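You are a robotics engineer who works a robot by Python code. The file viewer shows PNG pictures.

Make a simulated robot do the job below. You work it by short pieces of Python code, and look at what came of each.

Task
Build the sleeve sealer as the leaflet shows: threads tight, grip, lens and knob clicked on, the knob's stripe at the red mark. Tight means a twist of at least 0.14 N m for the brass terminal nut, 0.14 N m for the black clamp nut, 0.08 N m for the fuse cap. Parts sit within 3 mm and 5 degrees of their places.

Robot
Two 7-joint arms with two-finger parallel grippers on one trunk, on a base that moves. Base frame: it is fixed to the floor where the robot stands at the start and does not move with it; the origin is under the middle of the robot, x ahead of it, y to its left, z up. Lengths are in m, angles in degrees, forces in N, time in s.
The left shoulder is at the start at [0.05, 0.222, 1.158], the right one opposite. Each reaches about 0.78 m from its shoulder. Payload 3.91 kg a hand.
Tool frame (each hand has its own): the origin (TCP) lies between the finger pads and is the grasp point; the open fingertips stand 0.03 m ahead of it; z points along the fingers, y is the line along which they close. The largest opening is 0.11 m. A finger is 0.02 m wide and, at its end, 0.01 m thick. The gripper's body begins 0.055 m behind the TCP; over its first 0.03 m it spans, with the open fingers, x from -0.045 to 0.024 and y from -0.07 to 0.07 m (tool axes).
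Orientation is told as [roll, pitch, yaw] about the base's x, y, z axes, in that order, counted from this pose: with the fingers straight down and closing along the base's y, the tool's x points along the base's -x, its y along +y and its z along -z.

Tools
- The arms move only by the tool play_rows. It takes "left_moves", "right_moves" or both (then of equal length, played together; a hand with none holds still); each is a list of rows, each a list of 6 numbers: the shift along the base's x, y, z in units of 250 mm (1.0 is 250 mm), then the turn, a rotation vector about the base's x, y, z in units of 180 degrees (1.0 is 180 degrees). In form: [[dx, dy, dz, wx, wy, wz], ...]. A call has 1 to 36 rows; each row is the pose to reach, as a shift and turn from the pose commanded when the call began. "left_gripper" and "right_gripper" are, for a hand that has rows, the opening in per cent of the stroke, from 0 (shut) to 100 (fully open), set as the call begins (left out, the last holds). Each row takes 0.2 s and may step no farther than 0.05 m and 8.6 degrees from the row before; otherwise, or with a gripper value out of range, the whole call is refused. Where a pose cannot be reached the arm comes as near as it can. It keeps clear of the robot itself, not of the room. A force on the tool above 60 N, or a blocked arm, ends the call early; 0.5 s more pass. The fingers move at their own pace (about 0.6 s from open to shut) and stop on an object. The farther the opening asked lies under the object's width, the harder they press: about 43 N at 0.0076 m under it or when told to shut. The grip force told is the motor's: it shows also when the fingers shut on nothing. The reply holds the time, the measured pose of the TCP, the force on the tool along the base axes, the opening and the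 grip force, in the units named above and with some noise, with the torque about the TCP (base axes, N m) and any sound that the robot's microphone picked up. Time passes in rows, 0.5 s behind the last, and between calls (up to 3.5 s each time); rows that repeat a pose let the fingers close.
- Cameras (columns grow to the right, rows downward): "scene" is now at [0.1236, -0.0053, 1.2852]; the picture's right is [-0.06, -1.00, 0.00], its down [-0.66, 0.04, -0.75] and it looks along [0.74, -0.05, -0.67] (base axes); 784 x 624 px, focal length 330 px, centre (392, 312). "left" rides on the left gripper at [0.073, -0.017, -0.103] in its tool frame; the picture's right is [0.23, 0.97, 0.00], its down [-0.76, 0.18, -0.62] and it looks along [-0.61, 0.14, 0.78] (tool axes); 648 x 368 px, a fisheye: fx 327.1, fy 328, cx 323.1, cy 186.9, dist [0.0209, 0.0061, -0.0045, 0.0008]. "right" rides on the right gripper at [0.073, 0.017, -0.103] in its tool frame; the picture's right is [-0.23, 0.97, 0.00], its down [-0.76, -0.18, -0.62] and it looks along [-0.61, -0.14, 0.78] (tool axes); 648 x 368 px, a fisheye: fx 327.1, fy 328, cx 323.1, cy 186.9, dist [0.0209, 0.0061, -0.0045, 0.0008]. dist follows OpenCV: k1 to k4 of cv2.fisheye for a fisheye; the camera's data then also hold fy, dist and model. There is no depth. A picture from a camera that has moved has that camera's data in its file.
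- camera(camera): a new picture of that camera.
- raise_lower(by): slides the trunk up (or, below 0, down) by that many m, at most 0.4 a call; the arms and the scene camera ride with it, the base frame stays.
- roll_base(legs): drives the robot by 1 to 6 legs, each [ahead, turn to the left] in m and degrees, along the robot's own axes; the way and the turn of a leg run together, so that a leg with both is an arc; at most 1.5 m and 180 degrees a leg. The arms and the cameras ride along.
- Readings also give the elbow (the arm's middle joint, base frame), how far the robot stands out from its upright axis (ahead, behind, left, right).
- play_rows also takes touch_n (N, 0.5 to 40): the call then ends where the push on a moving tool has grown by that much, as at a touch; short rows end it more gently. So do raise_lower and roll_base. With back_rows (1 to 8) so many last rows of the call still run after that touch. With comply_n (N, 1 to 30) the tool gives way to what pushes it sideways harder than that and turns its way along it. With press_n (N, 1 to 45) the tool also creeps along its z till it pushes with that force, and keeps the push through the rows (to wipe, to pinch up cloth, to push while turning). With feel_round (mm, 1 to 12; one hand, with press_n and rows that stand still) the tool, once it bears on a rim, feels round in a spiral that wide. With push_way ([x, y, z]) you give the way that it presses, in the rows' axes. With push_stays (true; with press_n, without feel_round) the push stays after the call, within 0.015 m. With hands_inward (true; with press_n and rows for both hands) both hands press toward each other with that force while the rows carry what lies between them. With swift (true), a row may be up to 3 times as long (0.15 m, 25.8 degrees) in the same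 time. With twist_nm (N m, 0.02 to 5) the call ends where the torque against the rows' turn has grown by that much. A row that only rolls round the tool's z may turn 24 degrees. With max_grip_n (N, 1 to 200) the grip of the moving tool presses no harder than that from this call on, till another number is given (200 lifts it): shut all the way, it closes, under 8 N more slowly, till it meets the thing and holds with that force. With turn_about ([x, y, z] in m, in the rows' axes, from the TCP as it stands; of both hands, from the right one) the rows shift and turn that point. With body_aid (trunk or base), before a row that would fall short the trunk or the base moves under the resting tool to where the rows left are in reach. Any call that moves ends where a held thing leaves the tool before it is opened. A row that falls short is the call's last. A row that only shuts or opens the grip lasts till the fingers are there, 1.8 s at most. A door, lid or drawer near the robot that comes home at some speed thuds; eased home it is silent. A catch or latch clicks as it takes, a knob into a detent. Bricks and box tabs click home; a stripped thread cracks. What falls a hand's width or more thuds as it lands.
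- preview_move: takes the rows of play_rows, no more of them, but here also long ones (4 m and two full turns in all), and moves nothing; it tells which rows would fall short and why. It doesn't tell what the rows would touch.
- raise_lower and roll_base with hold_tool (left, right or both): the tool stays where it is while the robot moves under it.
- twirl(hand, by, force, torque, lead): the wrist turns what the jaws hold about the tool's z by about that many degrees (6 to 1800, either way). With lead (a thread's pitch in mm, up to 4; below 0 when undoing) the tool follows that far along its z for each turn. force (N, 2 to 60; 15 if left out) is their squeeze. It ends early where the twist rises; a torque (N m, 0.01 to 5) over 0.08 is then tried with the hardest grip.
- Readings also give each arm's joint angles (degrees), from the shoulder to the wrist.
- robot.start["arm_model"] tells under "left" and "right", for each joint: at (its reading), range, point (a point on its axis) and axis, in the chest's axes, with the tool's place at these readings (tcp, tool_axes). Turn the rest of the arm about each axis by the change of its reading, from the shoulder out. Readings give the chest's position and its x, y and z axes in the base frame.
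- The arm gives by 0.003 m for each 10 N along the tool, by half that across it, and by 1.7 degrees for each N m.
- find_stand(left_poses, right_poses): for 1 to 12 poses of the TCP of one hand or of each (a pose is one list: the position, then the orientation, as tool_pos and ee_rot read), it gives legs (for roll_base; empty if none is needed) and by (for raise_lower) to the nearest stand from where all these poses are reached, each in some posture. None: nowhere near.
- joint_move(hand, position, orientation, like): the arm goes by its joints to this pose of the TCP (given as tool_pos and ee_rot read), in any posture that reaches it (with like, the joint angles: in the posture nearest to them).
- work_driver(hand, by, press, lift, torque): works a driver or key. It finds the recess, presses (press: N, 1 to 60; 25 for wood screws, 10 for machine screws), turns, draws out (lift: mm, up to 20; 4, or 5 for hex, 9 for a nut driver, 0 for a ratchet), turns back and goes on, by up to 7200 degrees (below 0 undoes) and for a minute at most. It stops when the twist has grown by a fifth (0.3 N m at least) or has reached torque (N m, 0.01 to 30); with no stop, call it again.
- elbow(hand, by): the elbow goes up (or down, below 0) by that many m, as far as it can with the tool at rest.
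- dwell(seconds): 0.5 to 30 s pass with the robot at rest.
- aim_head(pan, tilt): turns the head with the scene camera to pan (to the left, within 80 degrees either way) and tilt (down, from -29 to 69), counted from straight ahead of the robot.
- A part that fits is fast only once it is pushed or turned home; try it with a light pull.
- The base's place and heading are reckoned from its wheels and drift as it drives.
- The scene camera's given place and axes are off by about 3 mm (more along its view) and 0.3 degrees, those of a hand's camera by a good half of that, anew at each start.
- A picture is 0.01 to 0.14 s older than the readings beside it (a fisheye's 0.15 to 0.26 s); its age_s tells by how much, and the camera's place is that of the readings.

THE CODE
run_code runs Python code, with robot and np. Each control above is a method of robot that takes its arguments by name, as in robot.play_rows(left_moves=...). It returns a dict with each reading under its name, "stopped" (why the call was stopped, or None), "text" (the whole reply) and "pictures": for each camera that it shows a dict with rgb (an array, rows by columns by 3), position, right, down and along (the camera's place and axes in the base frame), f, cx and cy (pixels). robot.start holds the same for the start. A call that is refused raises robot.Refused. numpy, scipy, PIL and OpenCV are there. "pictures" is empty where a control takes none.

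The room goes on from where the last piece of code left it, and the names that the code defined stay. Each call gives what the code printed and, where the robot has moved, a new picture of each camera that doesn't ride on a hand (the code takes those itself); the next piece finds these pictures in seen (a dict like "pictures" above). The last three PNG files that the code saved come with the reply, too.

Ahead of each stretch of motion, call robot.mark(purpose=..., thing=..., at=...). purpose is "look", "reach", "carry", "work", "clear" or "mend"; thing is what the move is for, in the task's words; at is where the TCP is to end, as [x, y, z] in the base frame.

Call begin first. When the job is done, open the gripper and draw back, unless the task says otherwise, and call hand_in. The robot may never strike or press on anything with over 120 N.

Request:
begin()

```text
The code runs in /workdir/runs/start0.
t: 0.0
left_tool_pos: [0.3327, 0.0775, 1.2146]
left_ee_rot: [-0.1, -0.1, 0.1]
left_force: [-1.0, 1.2, -0.1]
left_wrist_torque: [0.0, 0.02, 0.05]
left_opening: 0.11
left_grasp_force: 0.2
left_joint angles: [117.6, 27.0, -73.4, 101.5, -57.9, 111.2, -95.5]
left_elbow: [0.2906, 0.3399, 1.2917]
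right_tool_pos: [0.3099, -0.2593, 1.0883]
right_ee_rot: [0.1, 0.0, 0.0]
right_force: [0.3, -0.9, 0.2]
right_wrist_torque: [0.01, -0.01, 0.02]
right_opening: 0.11
right_grasp_force: 0.0
right_joint angles: [-13.1, 125.6, 28.2, 129.1, -55.6, 77.2, -131.9]
right_elbow: [0.1105, -0.4597, 1.3312]
trunk travel left (down, up): [-0.4, 0.082]
robot x, y, heading: [0.0007, -0.0012, 0.2]
stands out: [0.378, 0.293, 0.404, 0.532]
chest position: [0.0009, -0.0006, 1.1587]
chest axes: [[1.0, 0.0, 0.0], [0.0, 1.0, 0.0], [0.0, 0.0, 1.0]]
head pan, tilt: [-3.6, 41.7]
at 0 s; pictures: scene
```

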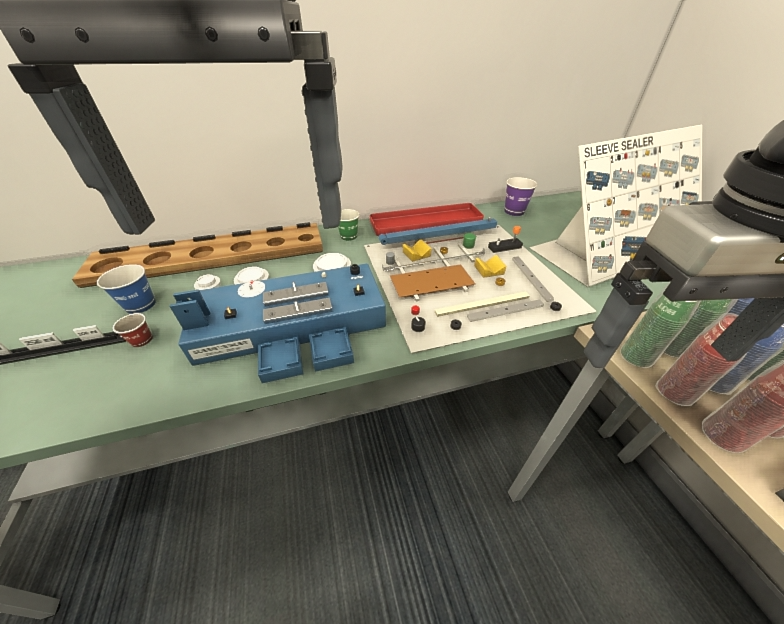

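```python
import numpy as np, cv2, json
from PIL import Image
print(robot.start.keys())
print(json.dumps(robot.start["arm_model"],default=lambda o:np.array(o).tolist()))
for c in ['scene','left','right']:
    r=robot.camera(camera=c)
    p=r['pictures'][c]
    print({k:v for k,v in p.items() if k!='rgb'})
    im=Image.fromarray(p['rgb'])
    if c=='scene':
        im.resize((1568,1248),Image.LANCZOS).save(c+'.png')
    else: im.save(c+'.png')
print(r['text'])
```

```text
dict_keys(['stopped', 'text', 't', 'left_tool_pos', 'left_ee_rot', 'left_force', 'left_wrist_torque', 'left_opening', 'left_grasp_force', 'left_joint angles', 'left_elbow', 'right_tool_pos', 'right_ee_rot', 'right_force', 'right_wrist_torque', 'right_opening', 'right_grasp_force', 'right_joint angles', 'right_elbow', 'trunk travel left (down, up)', 'robot x, y, heading', 'stands out', 'chest position', 'chest axes', 'head pan, tilt', 'pictures', 'arm_model'])
{"left": {"at": [117.59, 26.99, -73.4, 101.54, -57.9, 111.22, -95.48], "range": [[-66.0, 170.0], [-23.0, 147.0], [-147.0, 147.0], [2.0, 144.0], [-164.0, 164.0], [-115.0, 115.0], [-172.0, 172.0]], "point": [[0.05, 0.1578, 0.0], [0.05, 0.2222, 0.0], [0.1205, 0.2628, 0.0368], [0.2901, 0.3402, 0.1319], [0.3149, 0.2602, 0.1752], [0.3325, 0.0786, 0.2463], [0.3325, 0.0785, 0.1913]], "axis": [[0.0, -1.0, 0.0], [-0.4631, 0.0, 0.8863], [-0.7898, -0.4538, -0.4126], [0.5587, -0.2546, -0.7893], [-0.09, 0.9275, -0.3629], [0.9953, 0.0966, 0.0001], [-0.0002, 0.001, 1.0]], "slides": [false, false, false, false, false, false, false], "tcp": [0.3325, 0.0784, 0.0563], "tool_axes": [[-1.0, -0.0012, -0.0002], [-0.0012, 1.0, -0.001], [0.0002, -0.001, -1.0]]}, "right": {"at": [-13.06, 125.59, 28.21, 129.07, -55.63, 77.2, -131.87], "range": [[-66.0, 170.0], [-23.0, 147.0],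 [-147.0, 147.0], [2.0, 144.0], [-164.0, 164.0], [-115.0, 115.0], [-172.0, 172.0]], "point": [[0.05, -0.1578, 0.0], [0.05, -0.2222, 0.0], [0.0617, -0.2948, 0.0506], [0.1081, -0.4587, 0.1722], [0.182, -0.401, 0.1628], [0.3095, -0.2588, 0.1195], [0.3095, -0.2588, 0.0645]], "axis": [[0.0, -1.0, 0.0], [-0.9741, 0.0, 0.226], [0.1315, -0.8132, 0.5669], [-0.2985, 0.5128, 0.8049], [0.651, 0.7261, -0.2212], [-0.7446, 0.6676, 0.0], [0.0002, 0.0002, -1.0]], "slides": [false, false, false, false, false, false, false], "tcp": [0.3096, -0.2588, -0.0705], "tool_axes": [[-1.0, 0.0001, -0.0002], [0.0001, 1.0, 0.0002], [0.0002, 0.0002, -1.0]]}}
{'position': array([ 0.1236, -0.0053,  1.2852]), 'right': array([-0.0636, -0.998 ,  0.    ]), 'down': array([-0.6642,  0.0424, -0.7463]), 'along': array([ 0.7448, -0.0475, -0.6656]), 'f': 329.7, 'cx': 392.0, 'cy': 312.0, 'age_s': 0.048}
{'position': array([0.2606, 0.0614, 1.3157]), 'right': array([-2.284e-01,  9.736e-01,  1.000e-04]), 'down': array([0.7622, 0.1788, 0.6222]), 'along': array([ 0.6058,  0.1422, -0.7828]), 'f': 327.1, 'cx': 323.1, 'cy': 186.9, 'fy': 328.0, 'dist': array([ 0.0209,  0.0061, -0.0045,  0.0008]), 'model': 'fisheye', 'age_s': 0.237}
{'position': array([ 0.2379, -0.2415,  1.1896]), 'right': array([2.255e-01, 9.742e-01, 4.000e-04]), 'down': array([ 0.762 , -0.1767,  0.6231]), 'along': array([ 0.6072, -0.1402, -0.7821]), 'f': 327.1, 'cx': 323.1, 'cy': 186.9, 'fy': 328.0, 'dist': array([ 0.0209,  0.0061, -0.0045,  0.0008]), 'model': 'fisheye', 'age_s': 0.185}
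taken
at 0 s; pictures: scene.png, left.png, right.png
```

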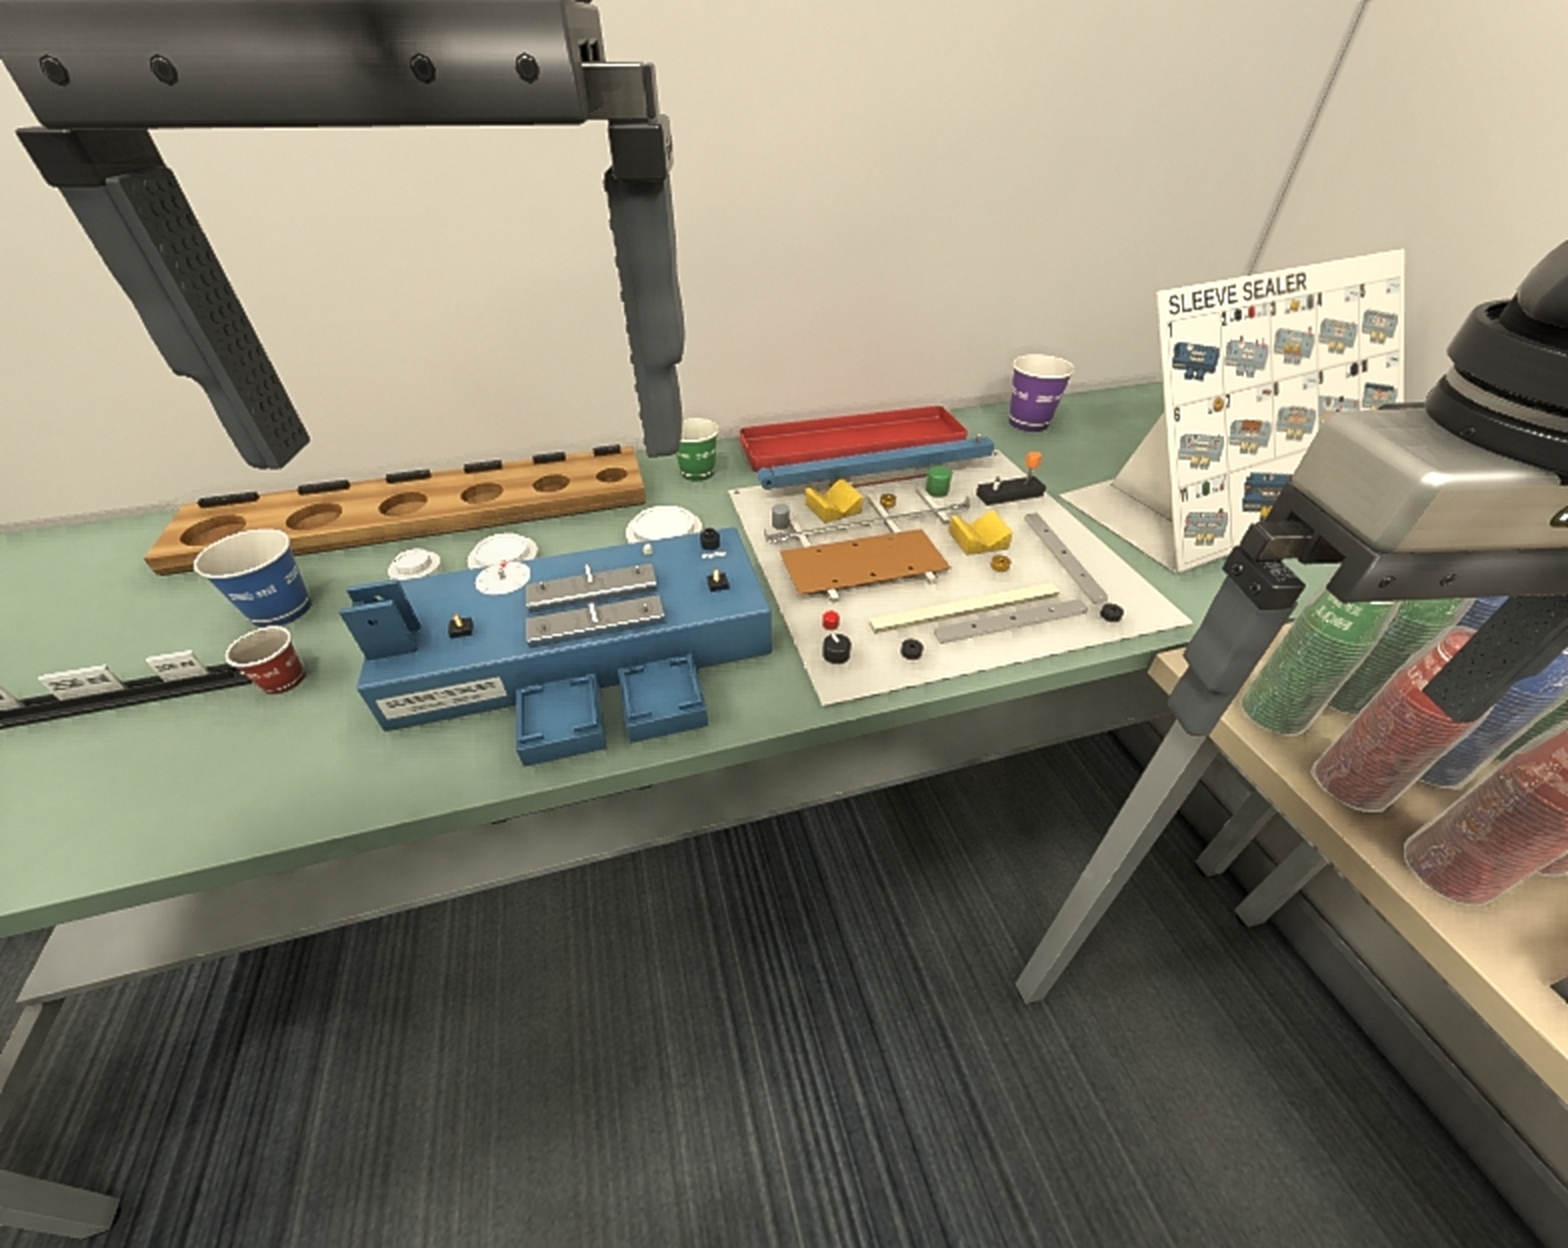

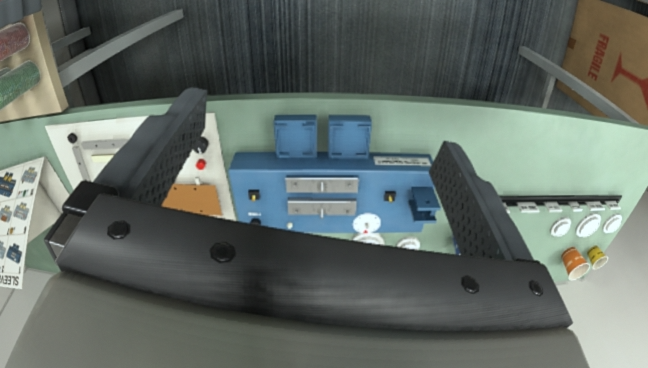

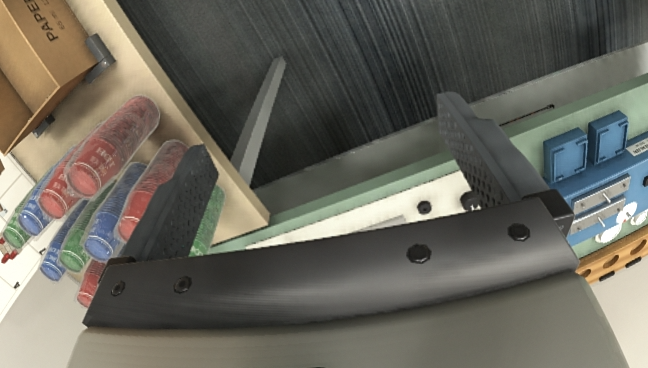

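```python
from scipy.spatial.transform import Rotation as Rot
def snap(c,n=1):
    ps=[robot.camera(camera=c)['pictures'][c] for i in range(n)]
    p=dict(ps[-1]); p['rgb']=np.mean([q['rgb'].astype(float) for q in ps],0).round().astype(np.uint8)
    for k in ['position','right','down','along']: p[k]=np.mean([q[k] for q in ps],0)
    return p
def Rc(p):
    R=np.array([p['right'],p['down'],p['along']]).T
    u,s,v=np.linalg.svd(R); return u@v
def ray(p,uv):
    uv=np.array(uv,float)
    if p.get('model')=='fisheye':
        x=(uv[0]-p['cx'])/p['f']; y=(uv[1]-p['cy'])/p['fy']
        td=np.hypot(x,y); k=p['dist']; t=td
        for i in range(20):
            t=td/(1+k[0]*t**2+k[1]*t**4+k[2]*t**6+k[3]*t**8)
        d=np.array([x/max(td,1e-9)*np.sin(t),y/max(td,1e-9)*np.sin(t),np.cos(t)])
    else:
        d=np.array([(uv[0]-p['cx'])/p['f'],(uv[1]-p['cy'])/p['f'],1]); d/=np.linalg.norm(d)
    return Rc(p)@d
def proj(p,X):
    X=np.asarray(X,float); q=(X-p['position'])@Rc(p)
    if p.get('model')=='fisheye':
        r=np.hypot(q[...,0],q[...,1]); t=np.arctan2(r,q[...,2]); k=p['dist']
        td=t*(1+k[0]*t**2+k[1]*t**4+k[2]*t**6+k[3]*t**8); s=td/np.maximum(r,1e-12)
        return np.stack([p['cx']+p['f']*q[...,0]*s,p['cy']+p['fy']*q[...,1]*s],-1)
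    return np.stack([p['cx']+p['f']*q[...,0]/q[...,2],p['cy']+p['f']*q[...,1]/q[...,2]],-1)
def onz(p,uv,z):
    d=ray(p,uv); return p['position']+d*(z-p['position'][2])/d[2]
def tri(obs):
    A=np.zeros((3,3));b=np.zeros(3)
    for p,uv in obs:
        d=ray(p,uv);M=np.eye(3)-np.outer(d,d);A+=M;b+=M@p['position']
    X=np.linalg.solve(A,b)
    return X,[np.round(proj(p,X)-np.array(uv),1) for p,uv in obs]
def crop(p,box,s,name,grid=None):
    x0,y0,x1,y1=box
    im=cv2.resize(p['rgb'][y0:y1,x0:x1],None,fx=s,fy=s,interpolation=cv2.INTER_CUBIC)
    if grid:
        for x in range(-(-x0//grid)*grid,x1,grid):
            X=int((x-x0+0.5)*s); cv2.line(im,(X,0),(X,8),(255,0,255),1); cv2.putText(im,str(x),(X+2,20),0,0.4,(255,0,255),1)
        for y in range(-(-y0//grid)*grid,y1,grid):
            Y=int((y-y0+0.5)*s); cv2.line(im,(0,Y),(8,Y),(255,0,255),1); cv2.putText(im,str(y),(10,Y+4),0,0.4,(255,0,255),1)
    Image.fromarray(im).save(name); return im
S0=snap('scene',6); L0=snap('left',6); R0=snap('right',6)
crop(S0,(560,110,720,300),7,'a.png',20)
crop(S0,(350,190,610,360),6,'b.png',20)
crop(S0,(160,240,400,390),6,'c.png',20)
print(tri([(S0,(230,311)),(L0,(390,196))]))
print(tri([(S0,(358.5,288)),(L0,(254,195))]))
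print(tri([(S0,(415,309)),(L0,(201,164))]))
```

```text
(array([0.57501815, 0.25111404, 0.9004964 ]), [array([ 0.2, -0.1]), array([ 0.2, -0. ])])
(array([0.62473659, 0.02725989, 0.90163174]), [array([-0.4,  0.2]), array([-0.4,  0.2])])
(array([ 0.62994569, -0.08443037,  0.83776086]), [array([-0.3,  0.2]), array([-0.4,  0.1])])
at 0 s; pictures: a.png, b.png, c.png
```

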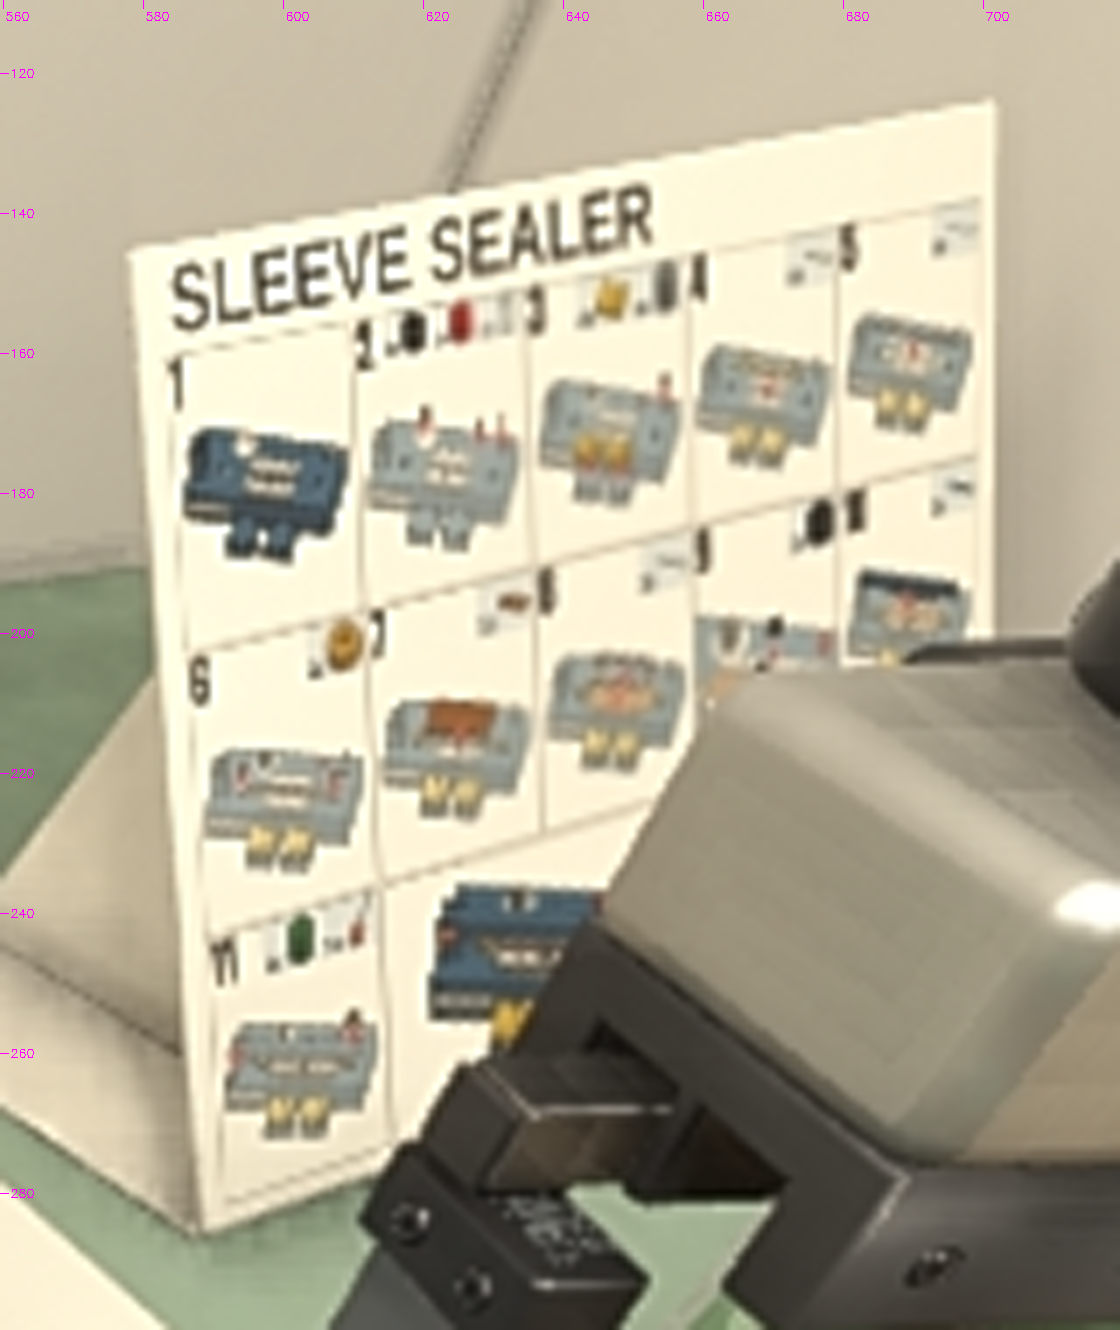

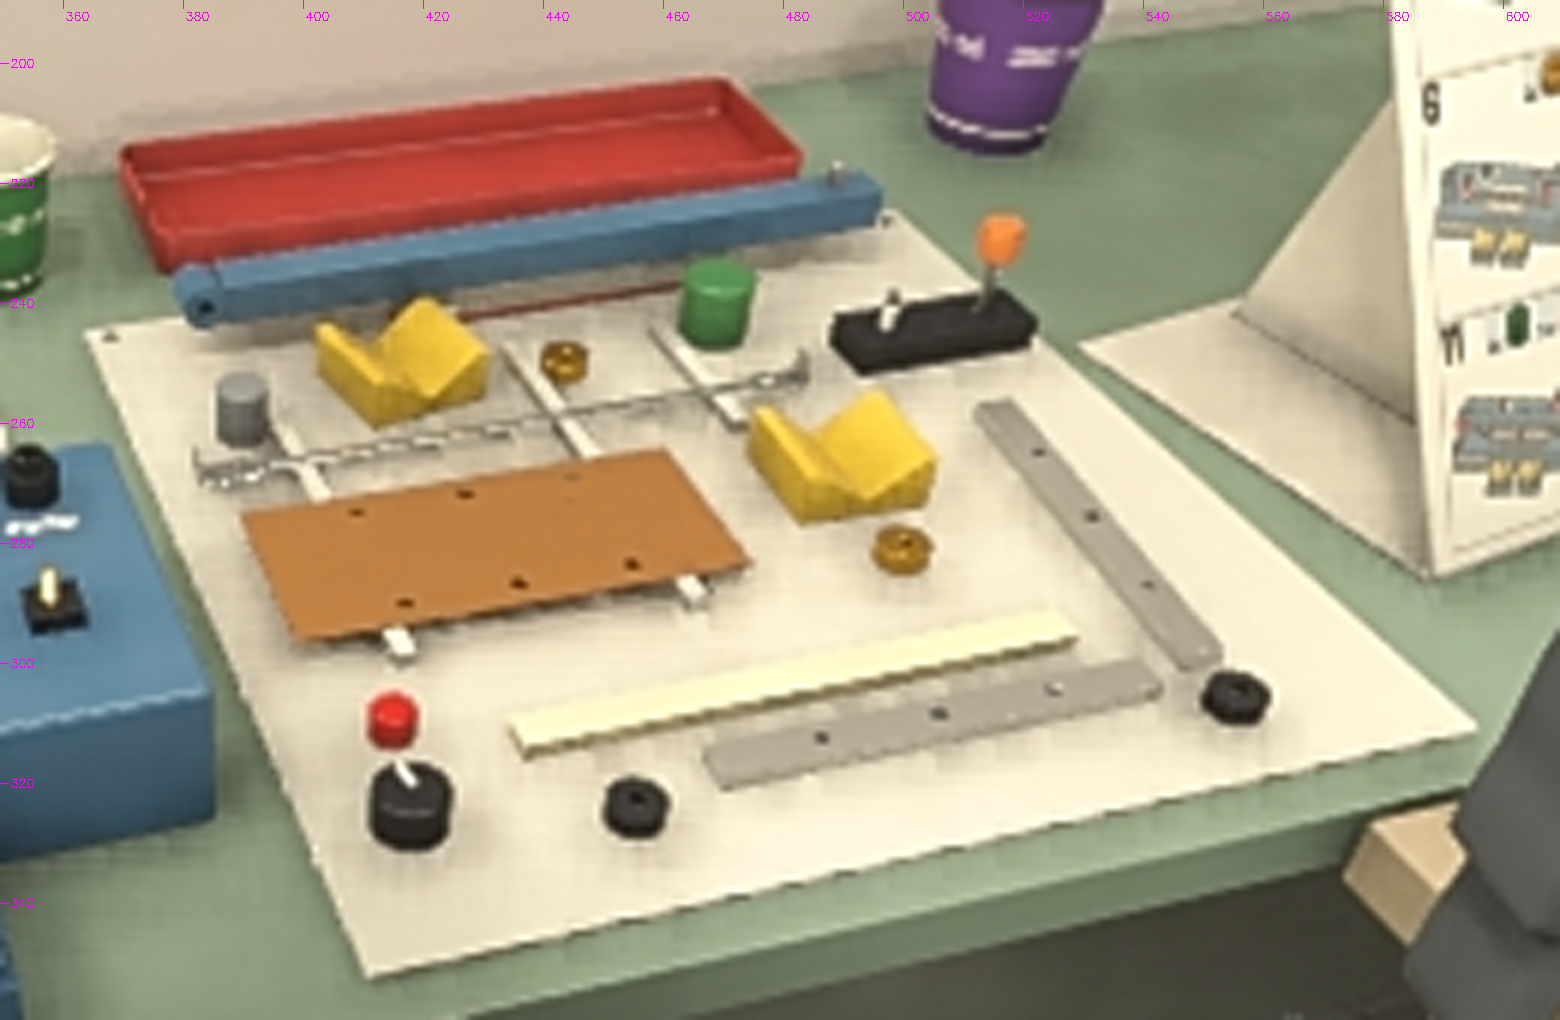

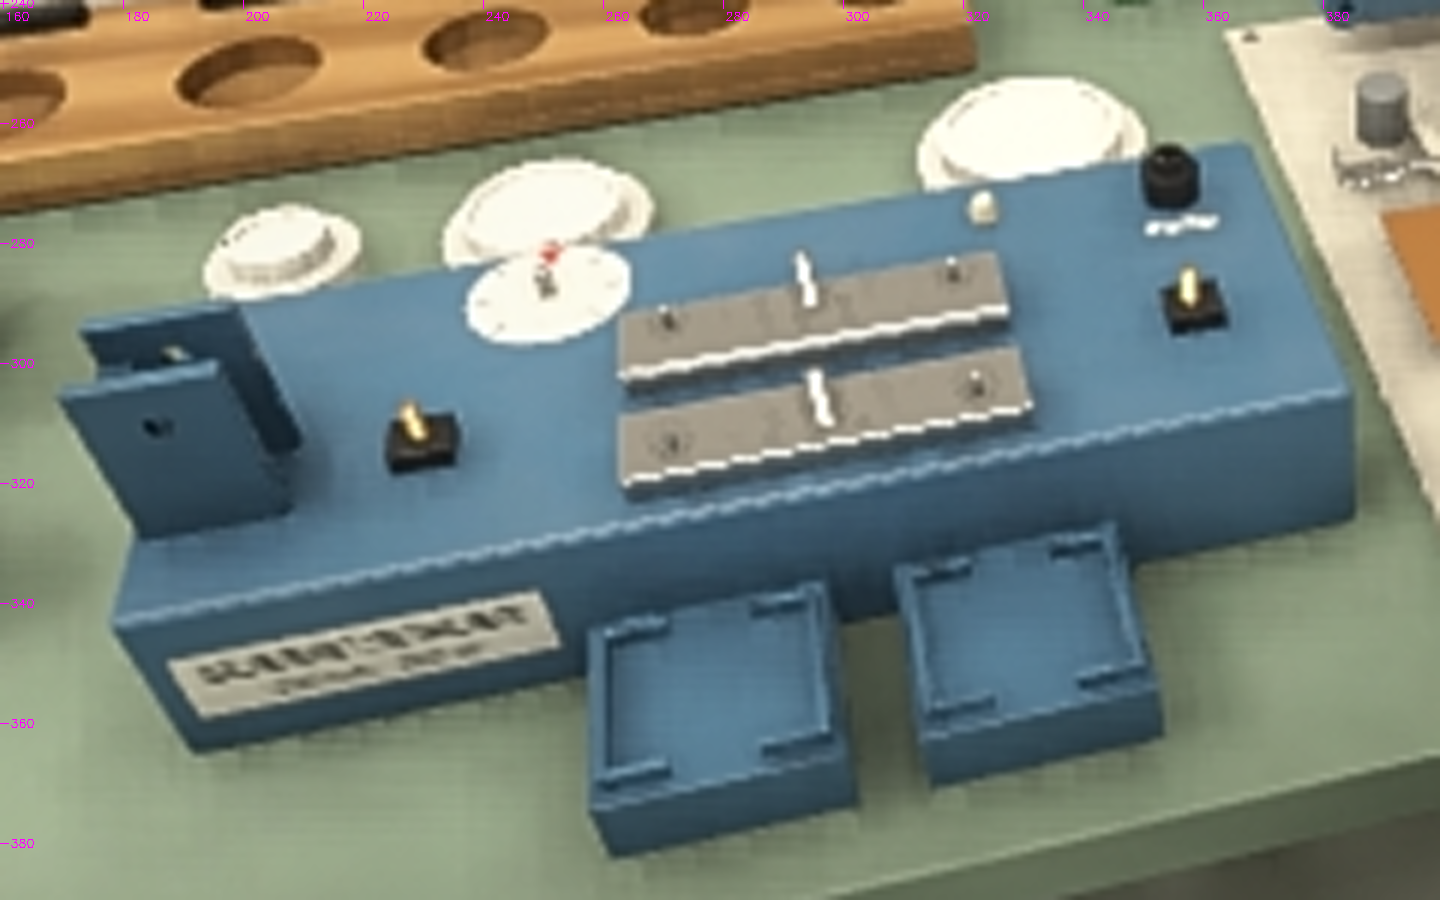

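```python
crop(L0,(0,90,330,300),5,'a.png',20)
crop(L0,(220,100,460,260),6,'b.png',20)
crop(R0,(380,80,648,290),5,'c.png',20)
for nm,uv in dict(mat_fl=(411,352),mat_fr=(595.5,310),mat_bl=(363.5,244.5),leaf_bl=(588,285.5),leaf_b2=(615,273),edge1=(0,458),edge2=(440,357),edge3=(590,322),base_fl=(191.5,364),base_fr=(384.5,325.5)).items():
    print(nm,onz(S0,uv,0.825).round(3))
```

```text
mat_fl [ 0.526 -0.066  0.825]
mat_fr [ 0.618 -0.467  0.825]
mat_bl [0.919 0.022 0.825]
leaf_bl [ 0.701 -0.495  0.825]
leaf_b2 [ 0.746 -0.585  0.825]
edge1 [0.367 0.53  0.825]
edge2 [ 0.51  -0.117  0.825]
edge3 [ 0.583 -0.437  0.825]
base_fl [0.522 0.327 0.825]
base_fr [ 0.599 -0.021  0.825]
at 0 s; pictures: a.png, b.png, c.png
```

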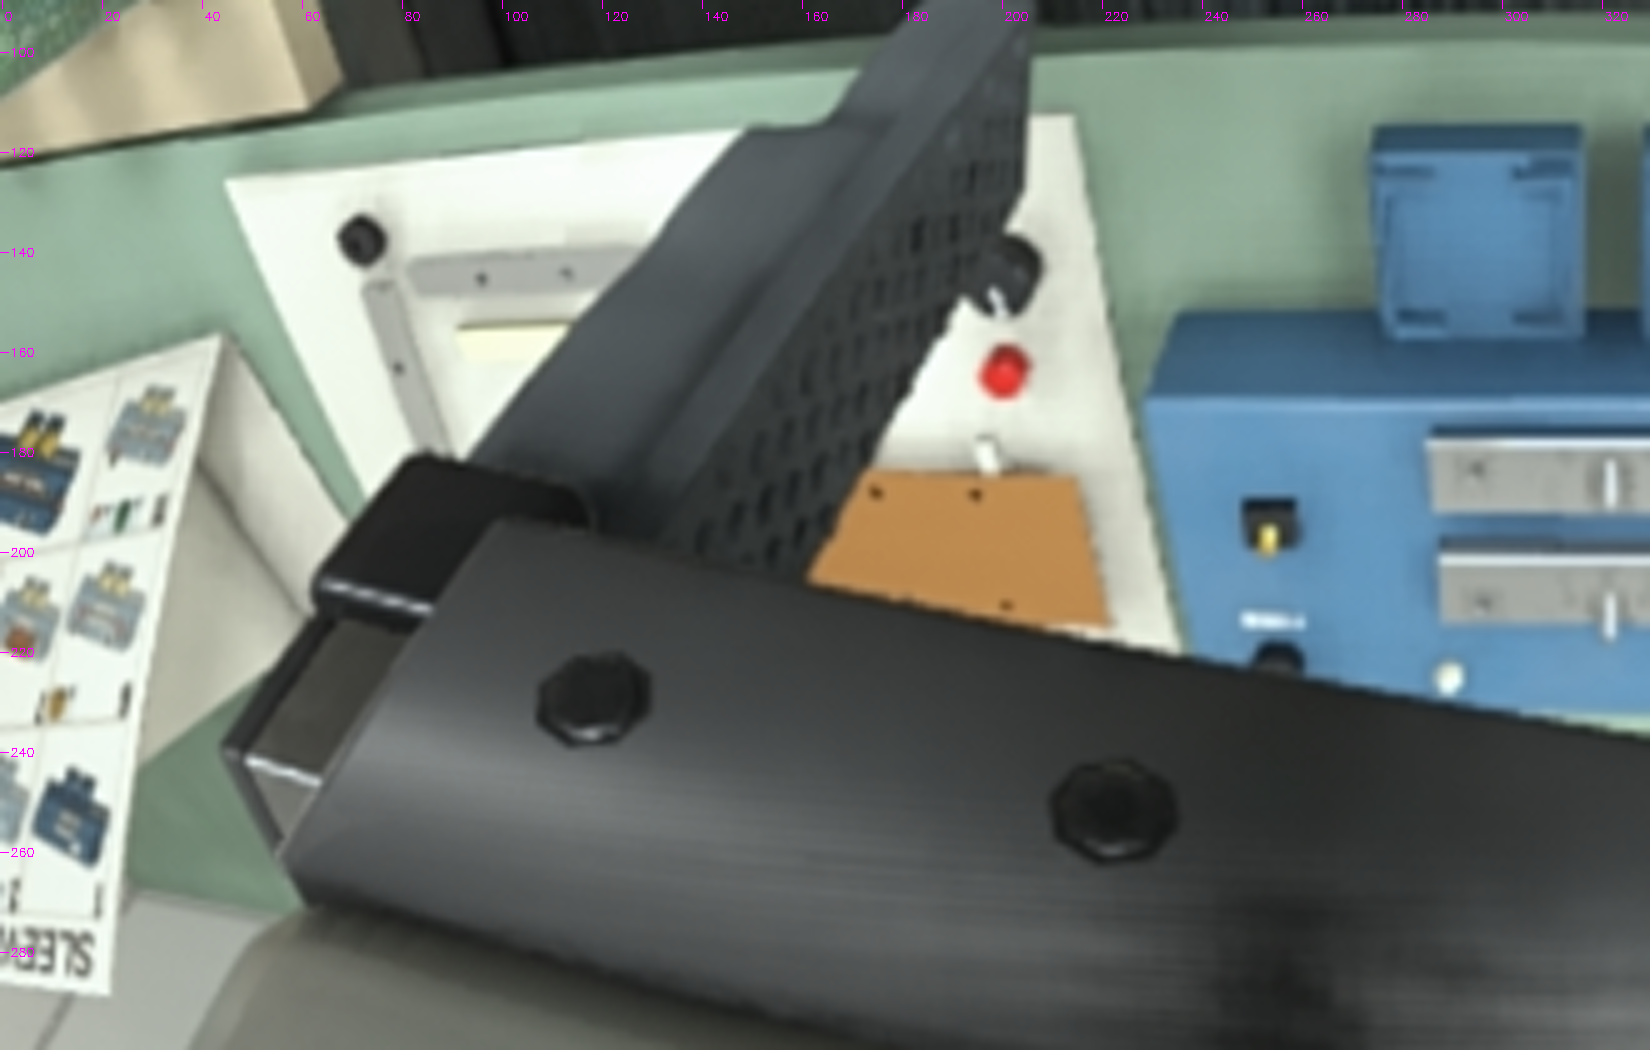

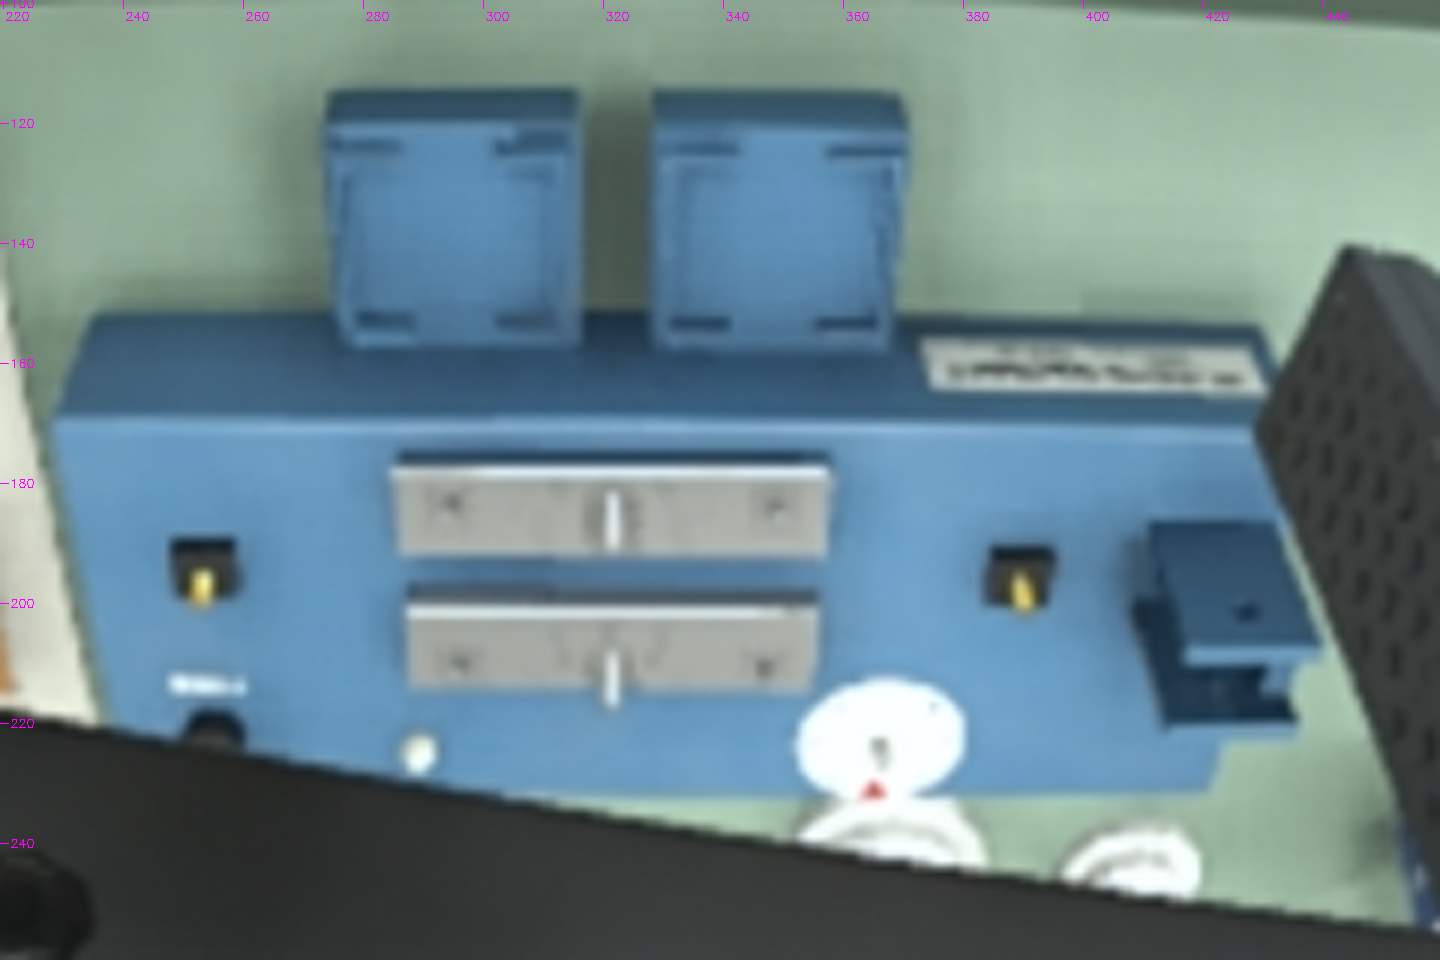

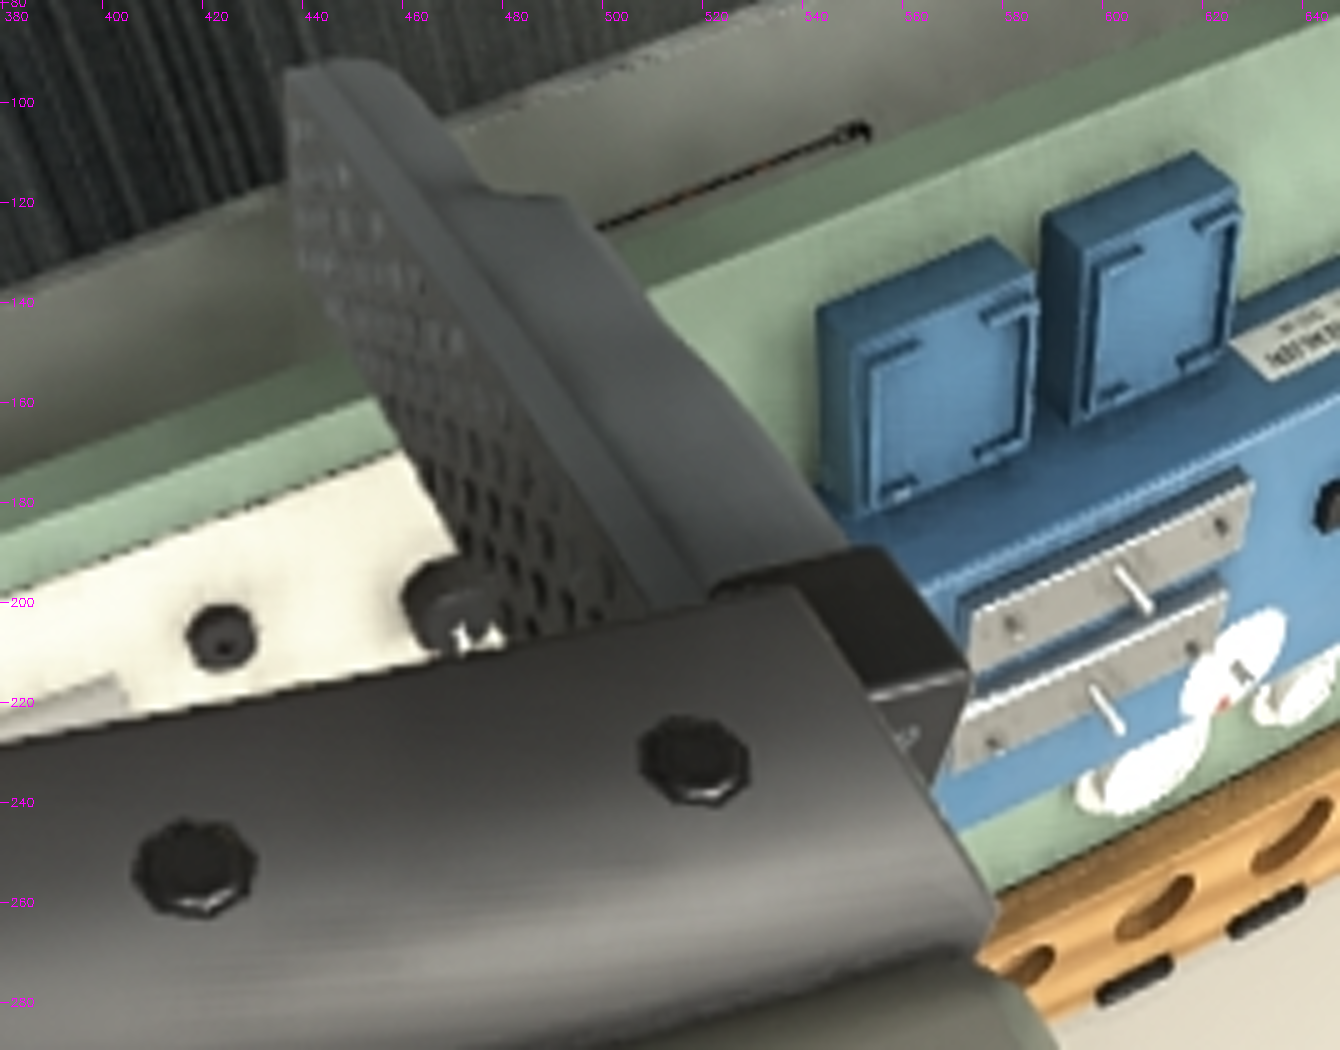

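```python
print(tri([(S0,(577.7,145)),(L0,(21.3,288.3))]))
print(tri([(S0,(588,285.5)),(L0,(43.5,156))]))
print(tri([(S0,(595.5,310)),(L0,(44.5,125.5))]))
print(tri([(S0,(411,352)),(L0,(214,112.5))]))
print('side corner',tri([(S0,(574,335)),(L0,(68,105))]), tri([(S0,(574,335)),(R0,(268,226))]))
for nm,uv in dict(legR=(516,501),legL=(57,612),skirt1=(10,500),skirt2=(550,364),sideleg=(627,463),sideleg2=(606,438)).items():
    print(nm,onz(S0,uv,0).round(3))
TL=tri([(S0,(577.7,145)),(L0,(21.3,288.3))])[0]
print(onz(S0,(702,124),TL[2]))
for z in [0.78,0.8,0.82]: print(onz(S0,(575,335),z),onz(S0,(784,545),z))
```

```text
(array([ 0.83159452, -0.43132719,  1.08787561]), [array([-1.1,  1.4]), array([-1. ,  0.8])])
(array([ 0.69525835, -0.48931751,  0.82941645]), [array([-0.2,  0.2]), array([-0.2,  0.1])])
(array([ 0.61274184, -0.46192032,  0.82797471]), [array([-0.7,  0.6]), array([-0.7,  0.3])])
(array([ 0.52601101, -0.06631454,  0.82473859]), [array([ 0.1, -0.1]), array([ 0.1, -0. ])])
side corner (array([ 0.57490167, -0.40931104,  0.7952446 ]), [array([-0.8,  0.6]), array([-0.8,  0.4])]) (array([ 0.59740611, -0.42364696,  0.78881423]), [array([-0.4, -5.2]), array([-0.9, -6.3])])
legR [ 0.523 -0.474  0.   ]
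legL [0.32  0.955 0.   ]
skirt1 [0.642 1.329 0.   ]
skirt2 [ 1.124 -0.857  0.   ]
sideleg [ 0.628 -0.949  0.   ]
sideleg2 [ 0.731 -0.923  0.   ]
[ 0.9980437  -0.83555887  1.08787561]
[ 0.59042716 -0.42658338  0.78      ] [ 0.20817678 -0.51518352  0.78      ]
[ 0.57194627 -0.40990549  0.8       ] [ 0.20482853 -0.49499811  0.8       ]
[ 0.55346539 -0.39322761  0.82      ] [ 0.20148028 -0.4748127   0.82      ]
at 0 s; pictures: none, as the robot has not moved
```

```python
TH=np.radians(12.6)
def T2B(u,v,z,th=None):
    th=TH if th is None else th
    return np.array([u*np.cos(th)-v*np.sin(th),u*np.sin(th)+v*np.cos(th),z])
def B2T(p):
    return np.array([p[0]*np.cos(TH)+p[1]*np.sin(TH),-p[0]*np.sin(TH)+p[1]*np.cos(TH),p[2]])
px=dict(knob=((417.7,320.5),.845),lens=((415,308),.84),bn1=((455.3,322.5),.835),bn2=((555.3,304.3),.835),br1=((499.7,280),.835),br2=((443.5,248.5),.835),
 cap=((389.5,254),.85),grip=((469,235.5),.86),V1=((416.5,250),.84),V2=((490,266),.84),mica=((481.5,303),.83),bar1=((505.7,308.3),.828),bar2=((531.3,275.3),.828),
 sheetA=((389.5,275.3),.832),sheetB=((460.3,264.3),.832),sheetC=((474.5,283.3),.832),sheetD=((399,296),.832),el1=((383,267),.835),el2=((483,251.5),.835),arm1=((382,236),.86),arm2=((495,220.5),.86),fuse=((498.3,238.5),.85),pin=((516.3,226.5),.88),
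 postL=((228,307.5),.905),postR=((357.3,284.5),.905),studF=((295,301.5),.915),studB=((293,282),.915),shaft=((250.3,285),.9),lamp=((323,273),.895),fuseh=((354.3,266),.9),hinge=((186,310),.935),pockL=((277.5,356),.855),pockR=((329,343.5),.855))
for k,(uv,z) in px.items(): print(k,B2T(onz(S0,uv,z)).round(3))
print('stack tops')
print(B2T(tri([(S0,(640,358)),(L0,(25,75))])[0]))
AM=robot.start['arm_model']
def fk(side,q):
    m=AM[side]; R=np.eye(3); t=np.zeros(3); pts=[];axs=[]
    for i in range(7):
        a=np.array(m['axis'][i]);a=a/np.linalg.norm(a); p=np.array(m['point'][i])
        pts.append(R@p+t);axs.append(R@a)
        Ri=Rot.from_rotvec(a*np.radians(q[i]-m['at'][i])).as_matrix()
        t=t+R@(p-Ri@p); R=R@Ri
    return R@np.array(m['tcp'])+t, R@np.array(m['tool_axes']).T, np.array(pts), np.array(axs)
print(fk('right',AM['right']['at'])[:2])
crop(R0,(0,60,300,330),4,'a.png',20)
crop(S0,(560,260,784,480),5,'b.png',20)
```

```text
knob [ 0.555 -0.211  0.845]
lens [ 0.597 -0.221  0.84 ]
bn1 [ 0.539 -0.285  0.835]
bn2 [ 0.531 -0.51   0.835]
br1 [ 0.641 -0.442  0.835]
br2 [ 0.806 -0.373  0.835]
cap [ 0.796 -0.223  0.85 ]
grip [ 0.81  -0.443  0.86 ]
V1 [ 0.811 -0.299  0.84 ]
V2 [ 0.692 -0.445  0.84 ]
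mica [ 0.584 -0.367  0.83 ]
bar1 [ 0.556 -0.409  0.828]
bar2 [ 0.645 -0.531  0.828]
sheetA [ 0.734 -0.205  0.832]
sheetB [ 0.73  -0.385  0.832]
sheetC [ 0.649 -0.383  0.832]
sheetD [ 0.653 -0.204  0.832]
el1 [ 0.767 -0.198  0.835]
el2 [ 0.764 -0.465  0.835]
arm1 [ 0.871 -0.224  0.86 ]
arm2 [ 0.867 -0.552  0.86 ]
fuse [ 0.79 -0.52  0.85]
pin [ 0.786 -0.564  0.88 ]
postL [0.621 0.122 0.905]
postR [ 0.623 -0.11   0.905]
studF [0.592 0.007 0.915]
studB [0.651 0.007 0.915]
shaft [0.686 0.088 0.9  ]
lamp [ 0.694 -0.052  0.895]
fuseh [ 0.694 -0.118  0.9  ]
hinge [0.594 0.174 0.935]
pockL [0.529 0.052 0.855]
pockR [ 0.533 -0.037  0.855]
stack tops
[ 0.38459822 -0.61032065  0.80042412]
(array([ 0.3096, -0.2588, -0.0705]), array([[-1.e+00,  1.e-04,  2.e-04],
       [ 1.e-04,  1.e+00,  2.e-04],
       [-2.e-04,  2.e-04, -1.e+00]]))
at 0 s; pictures: a.png, b.png
```

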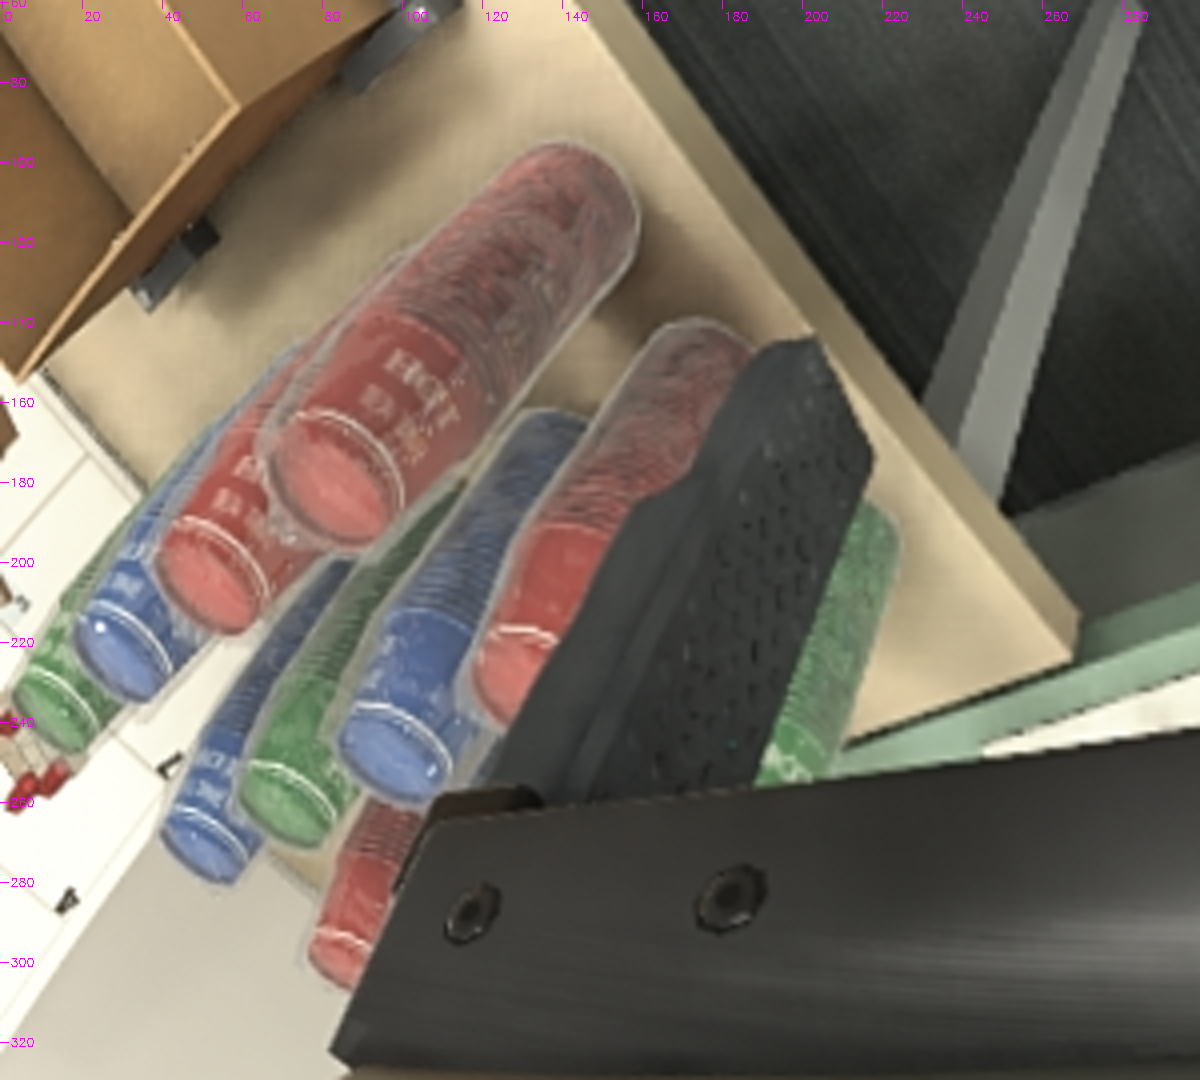

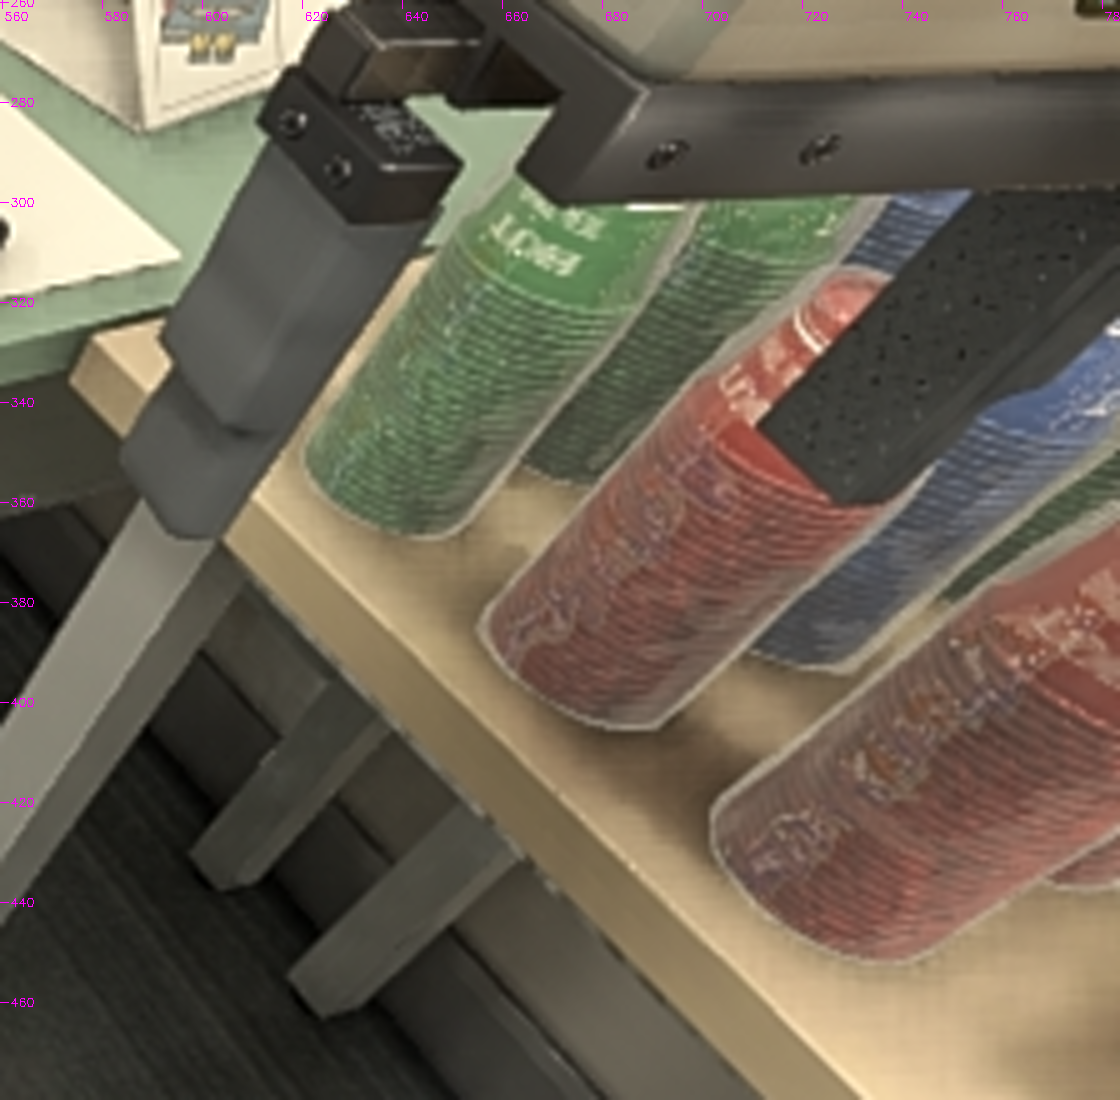

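```python
print(B2T(tri([(S0,(730,320)),(R0,(128,232))])[0]))
robot.mark(purpose='look',thing='sleeve sealer and parts',at=[0.3099,-0.2593,1.0883])
r=robot.aim_head(pan=-10,tilt=60)
print(r['text'])
```

```text
[ 0.32115496 -0.62433653  0.94325878]
t: 1.2
left_tool_pos: [0.3328, 0.0775, 1.2146]
left_ee_rot: [-0.1, -0.1, 0.1]
left_force: [0.8, -1.2, -0.5]
left_wrist_torque: [0.02, 0.03, 0.0]
left_opening: 0.11
left_grasp_force: 0.1
left_joint angles: [117.6, 27.0, -73.4, 101.5, -57.9, 111.2, -95.5]
left_elbow: [0.2906, 0.3399, 1.2917]
right_tool_pos: [0.3099, -0.2593, 1.0883]
right_ee_rot: [0.1, 0.0, 0.0]
right_force: [0.5, 0.8, -0.3]
right_wrist_torque: [0.0, 0.03, 0.0]
right_opening: 0.11
right_grasp_force: 0.1
right_joint angles: [-13.1, 125.6, 28.2, 129.1, -55.6, 77.2, -131.9]
right_elbow: [0.1105, -0.4597, 1.3312]
trunk travel left (down, up): [-0.4, 0.082]
robot x, y, heading: [0.0007, -0.0012, 0.2]
stands out: [0.378, 0.293, 0.404, 0.532]
chest position: [0.0009, -0.0006, 1.1587]
chest axes: [[1.0, 0.0, 0.0], [0.0, 1.0, 0.0], [0.0, 0.0, 1.0]]
head pan, tilt: [-10.0, 60.0]
at 1 s; pictures: scene
```

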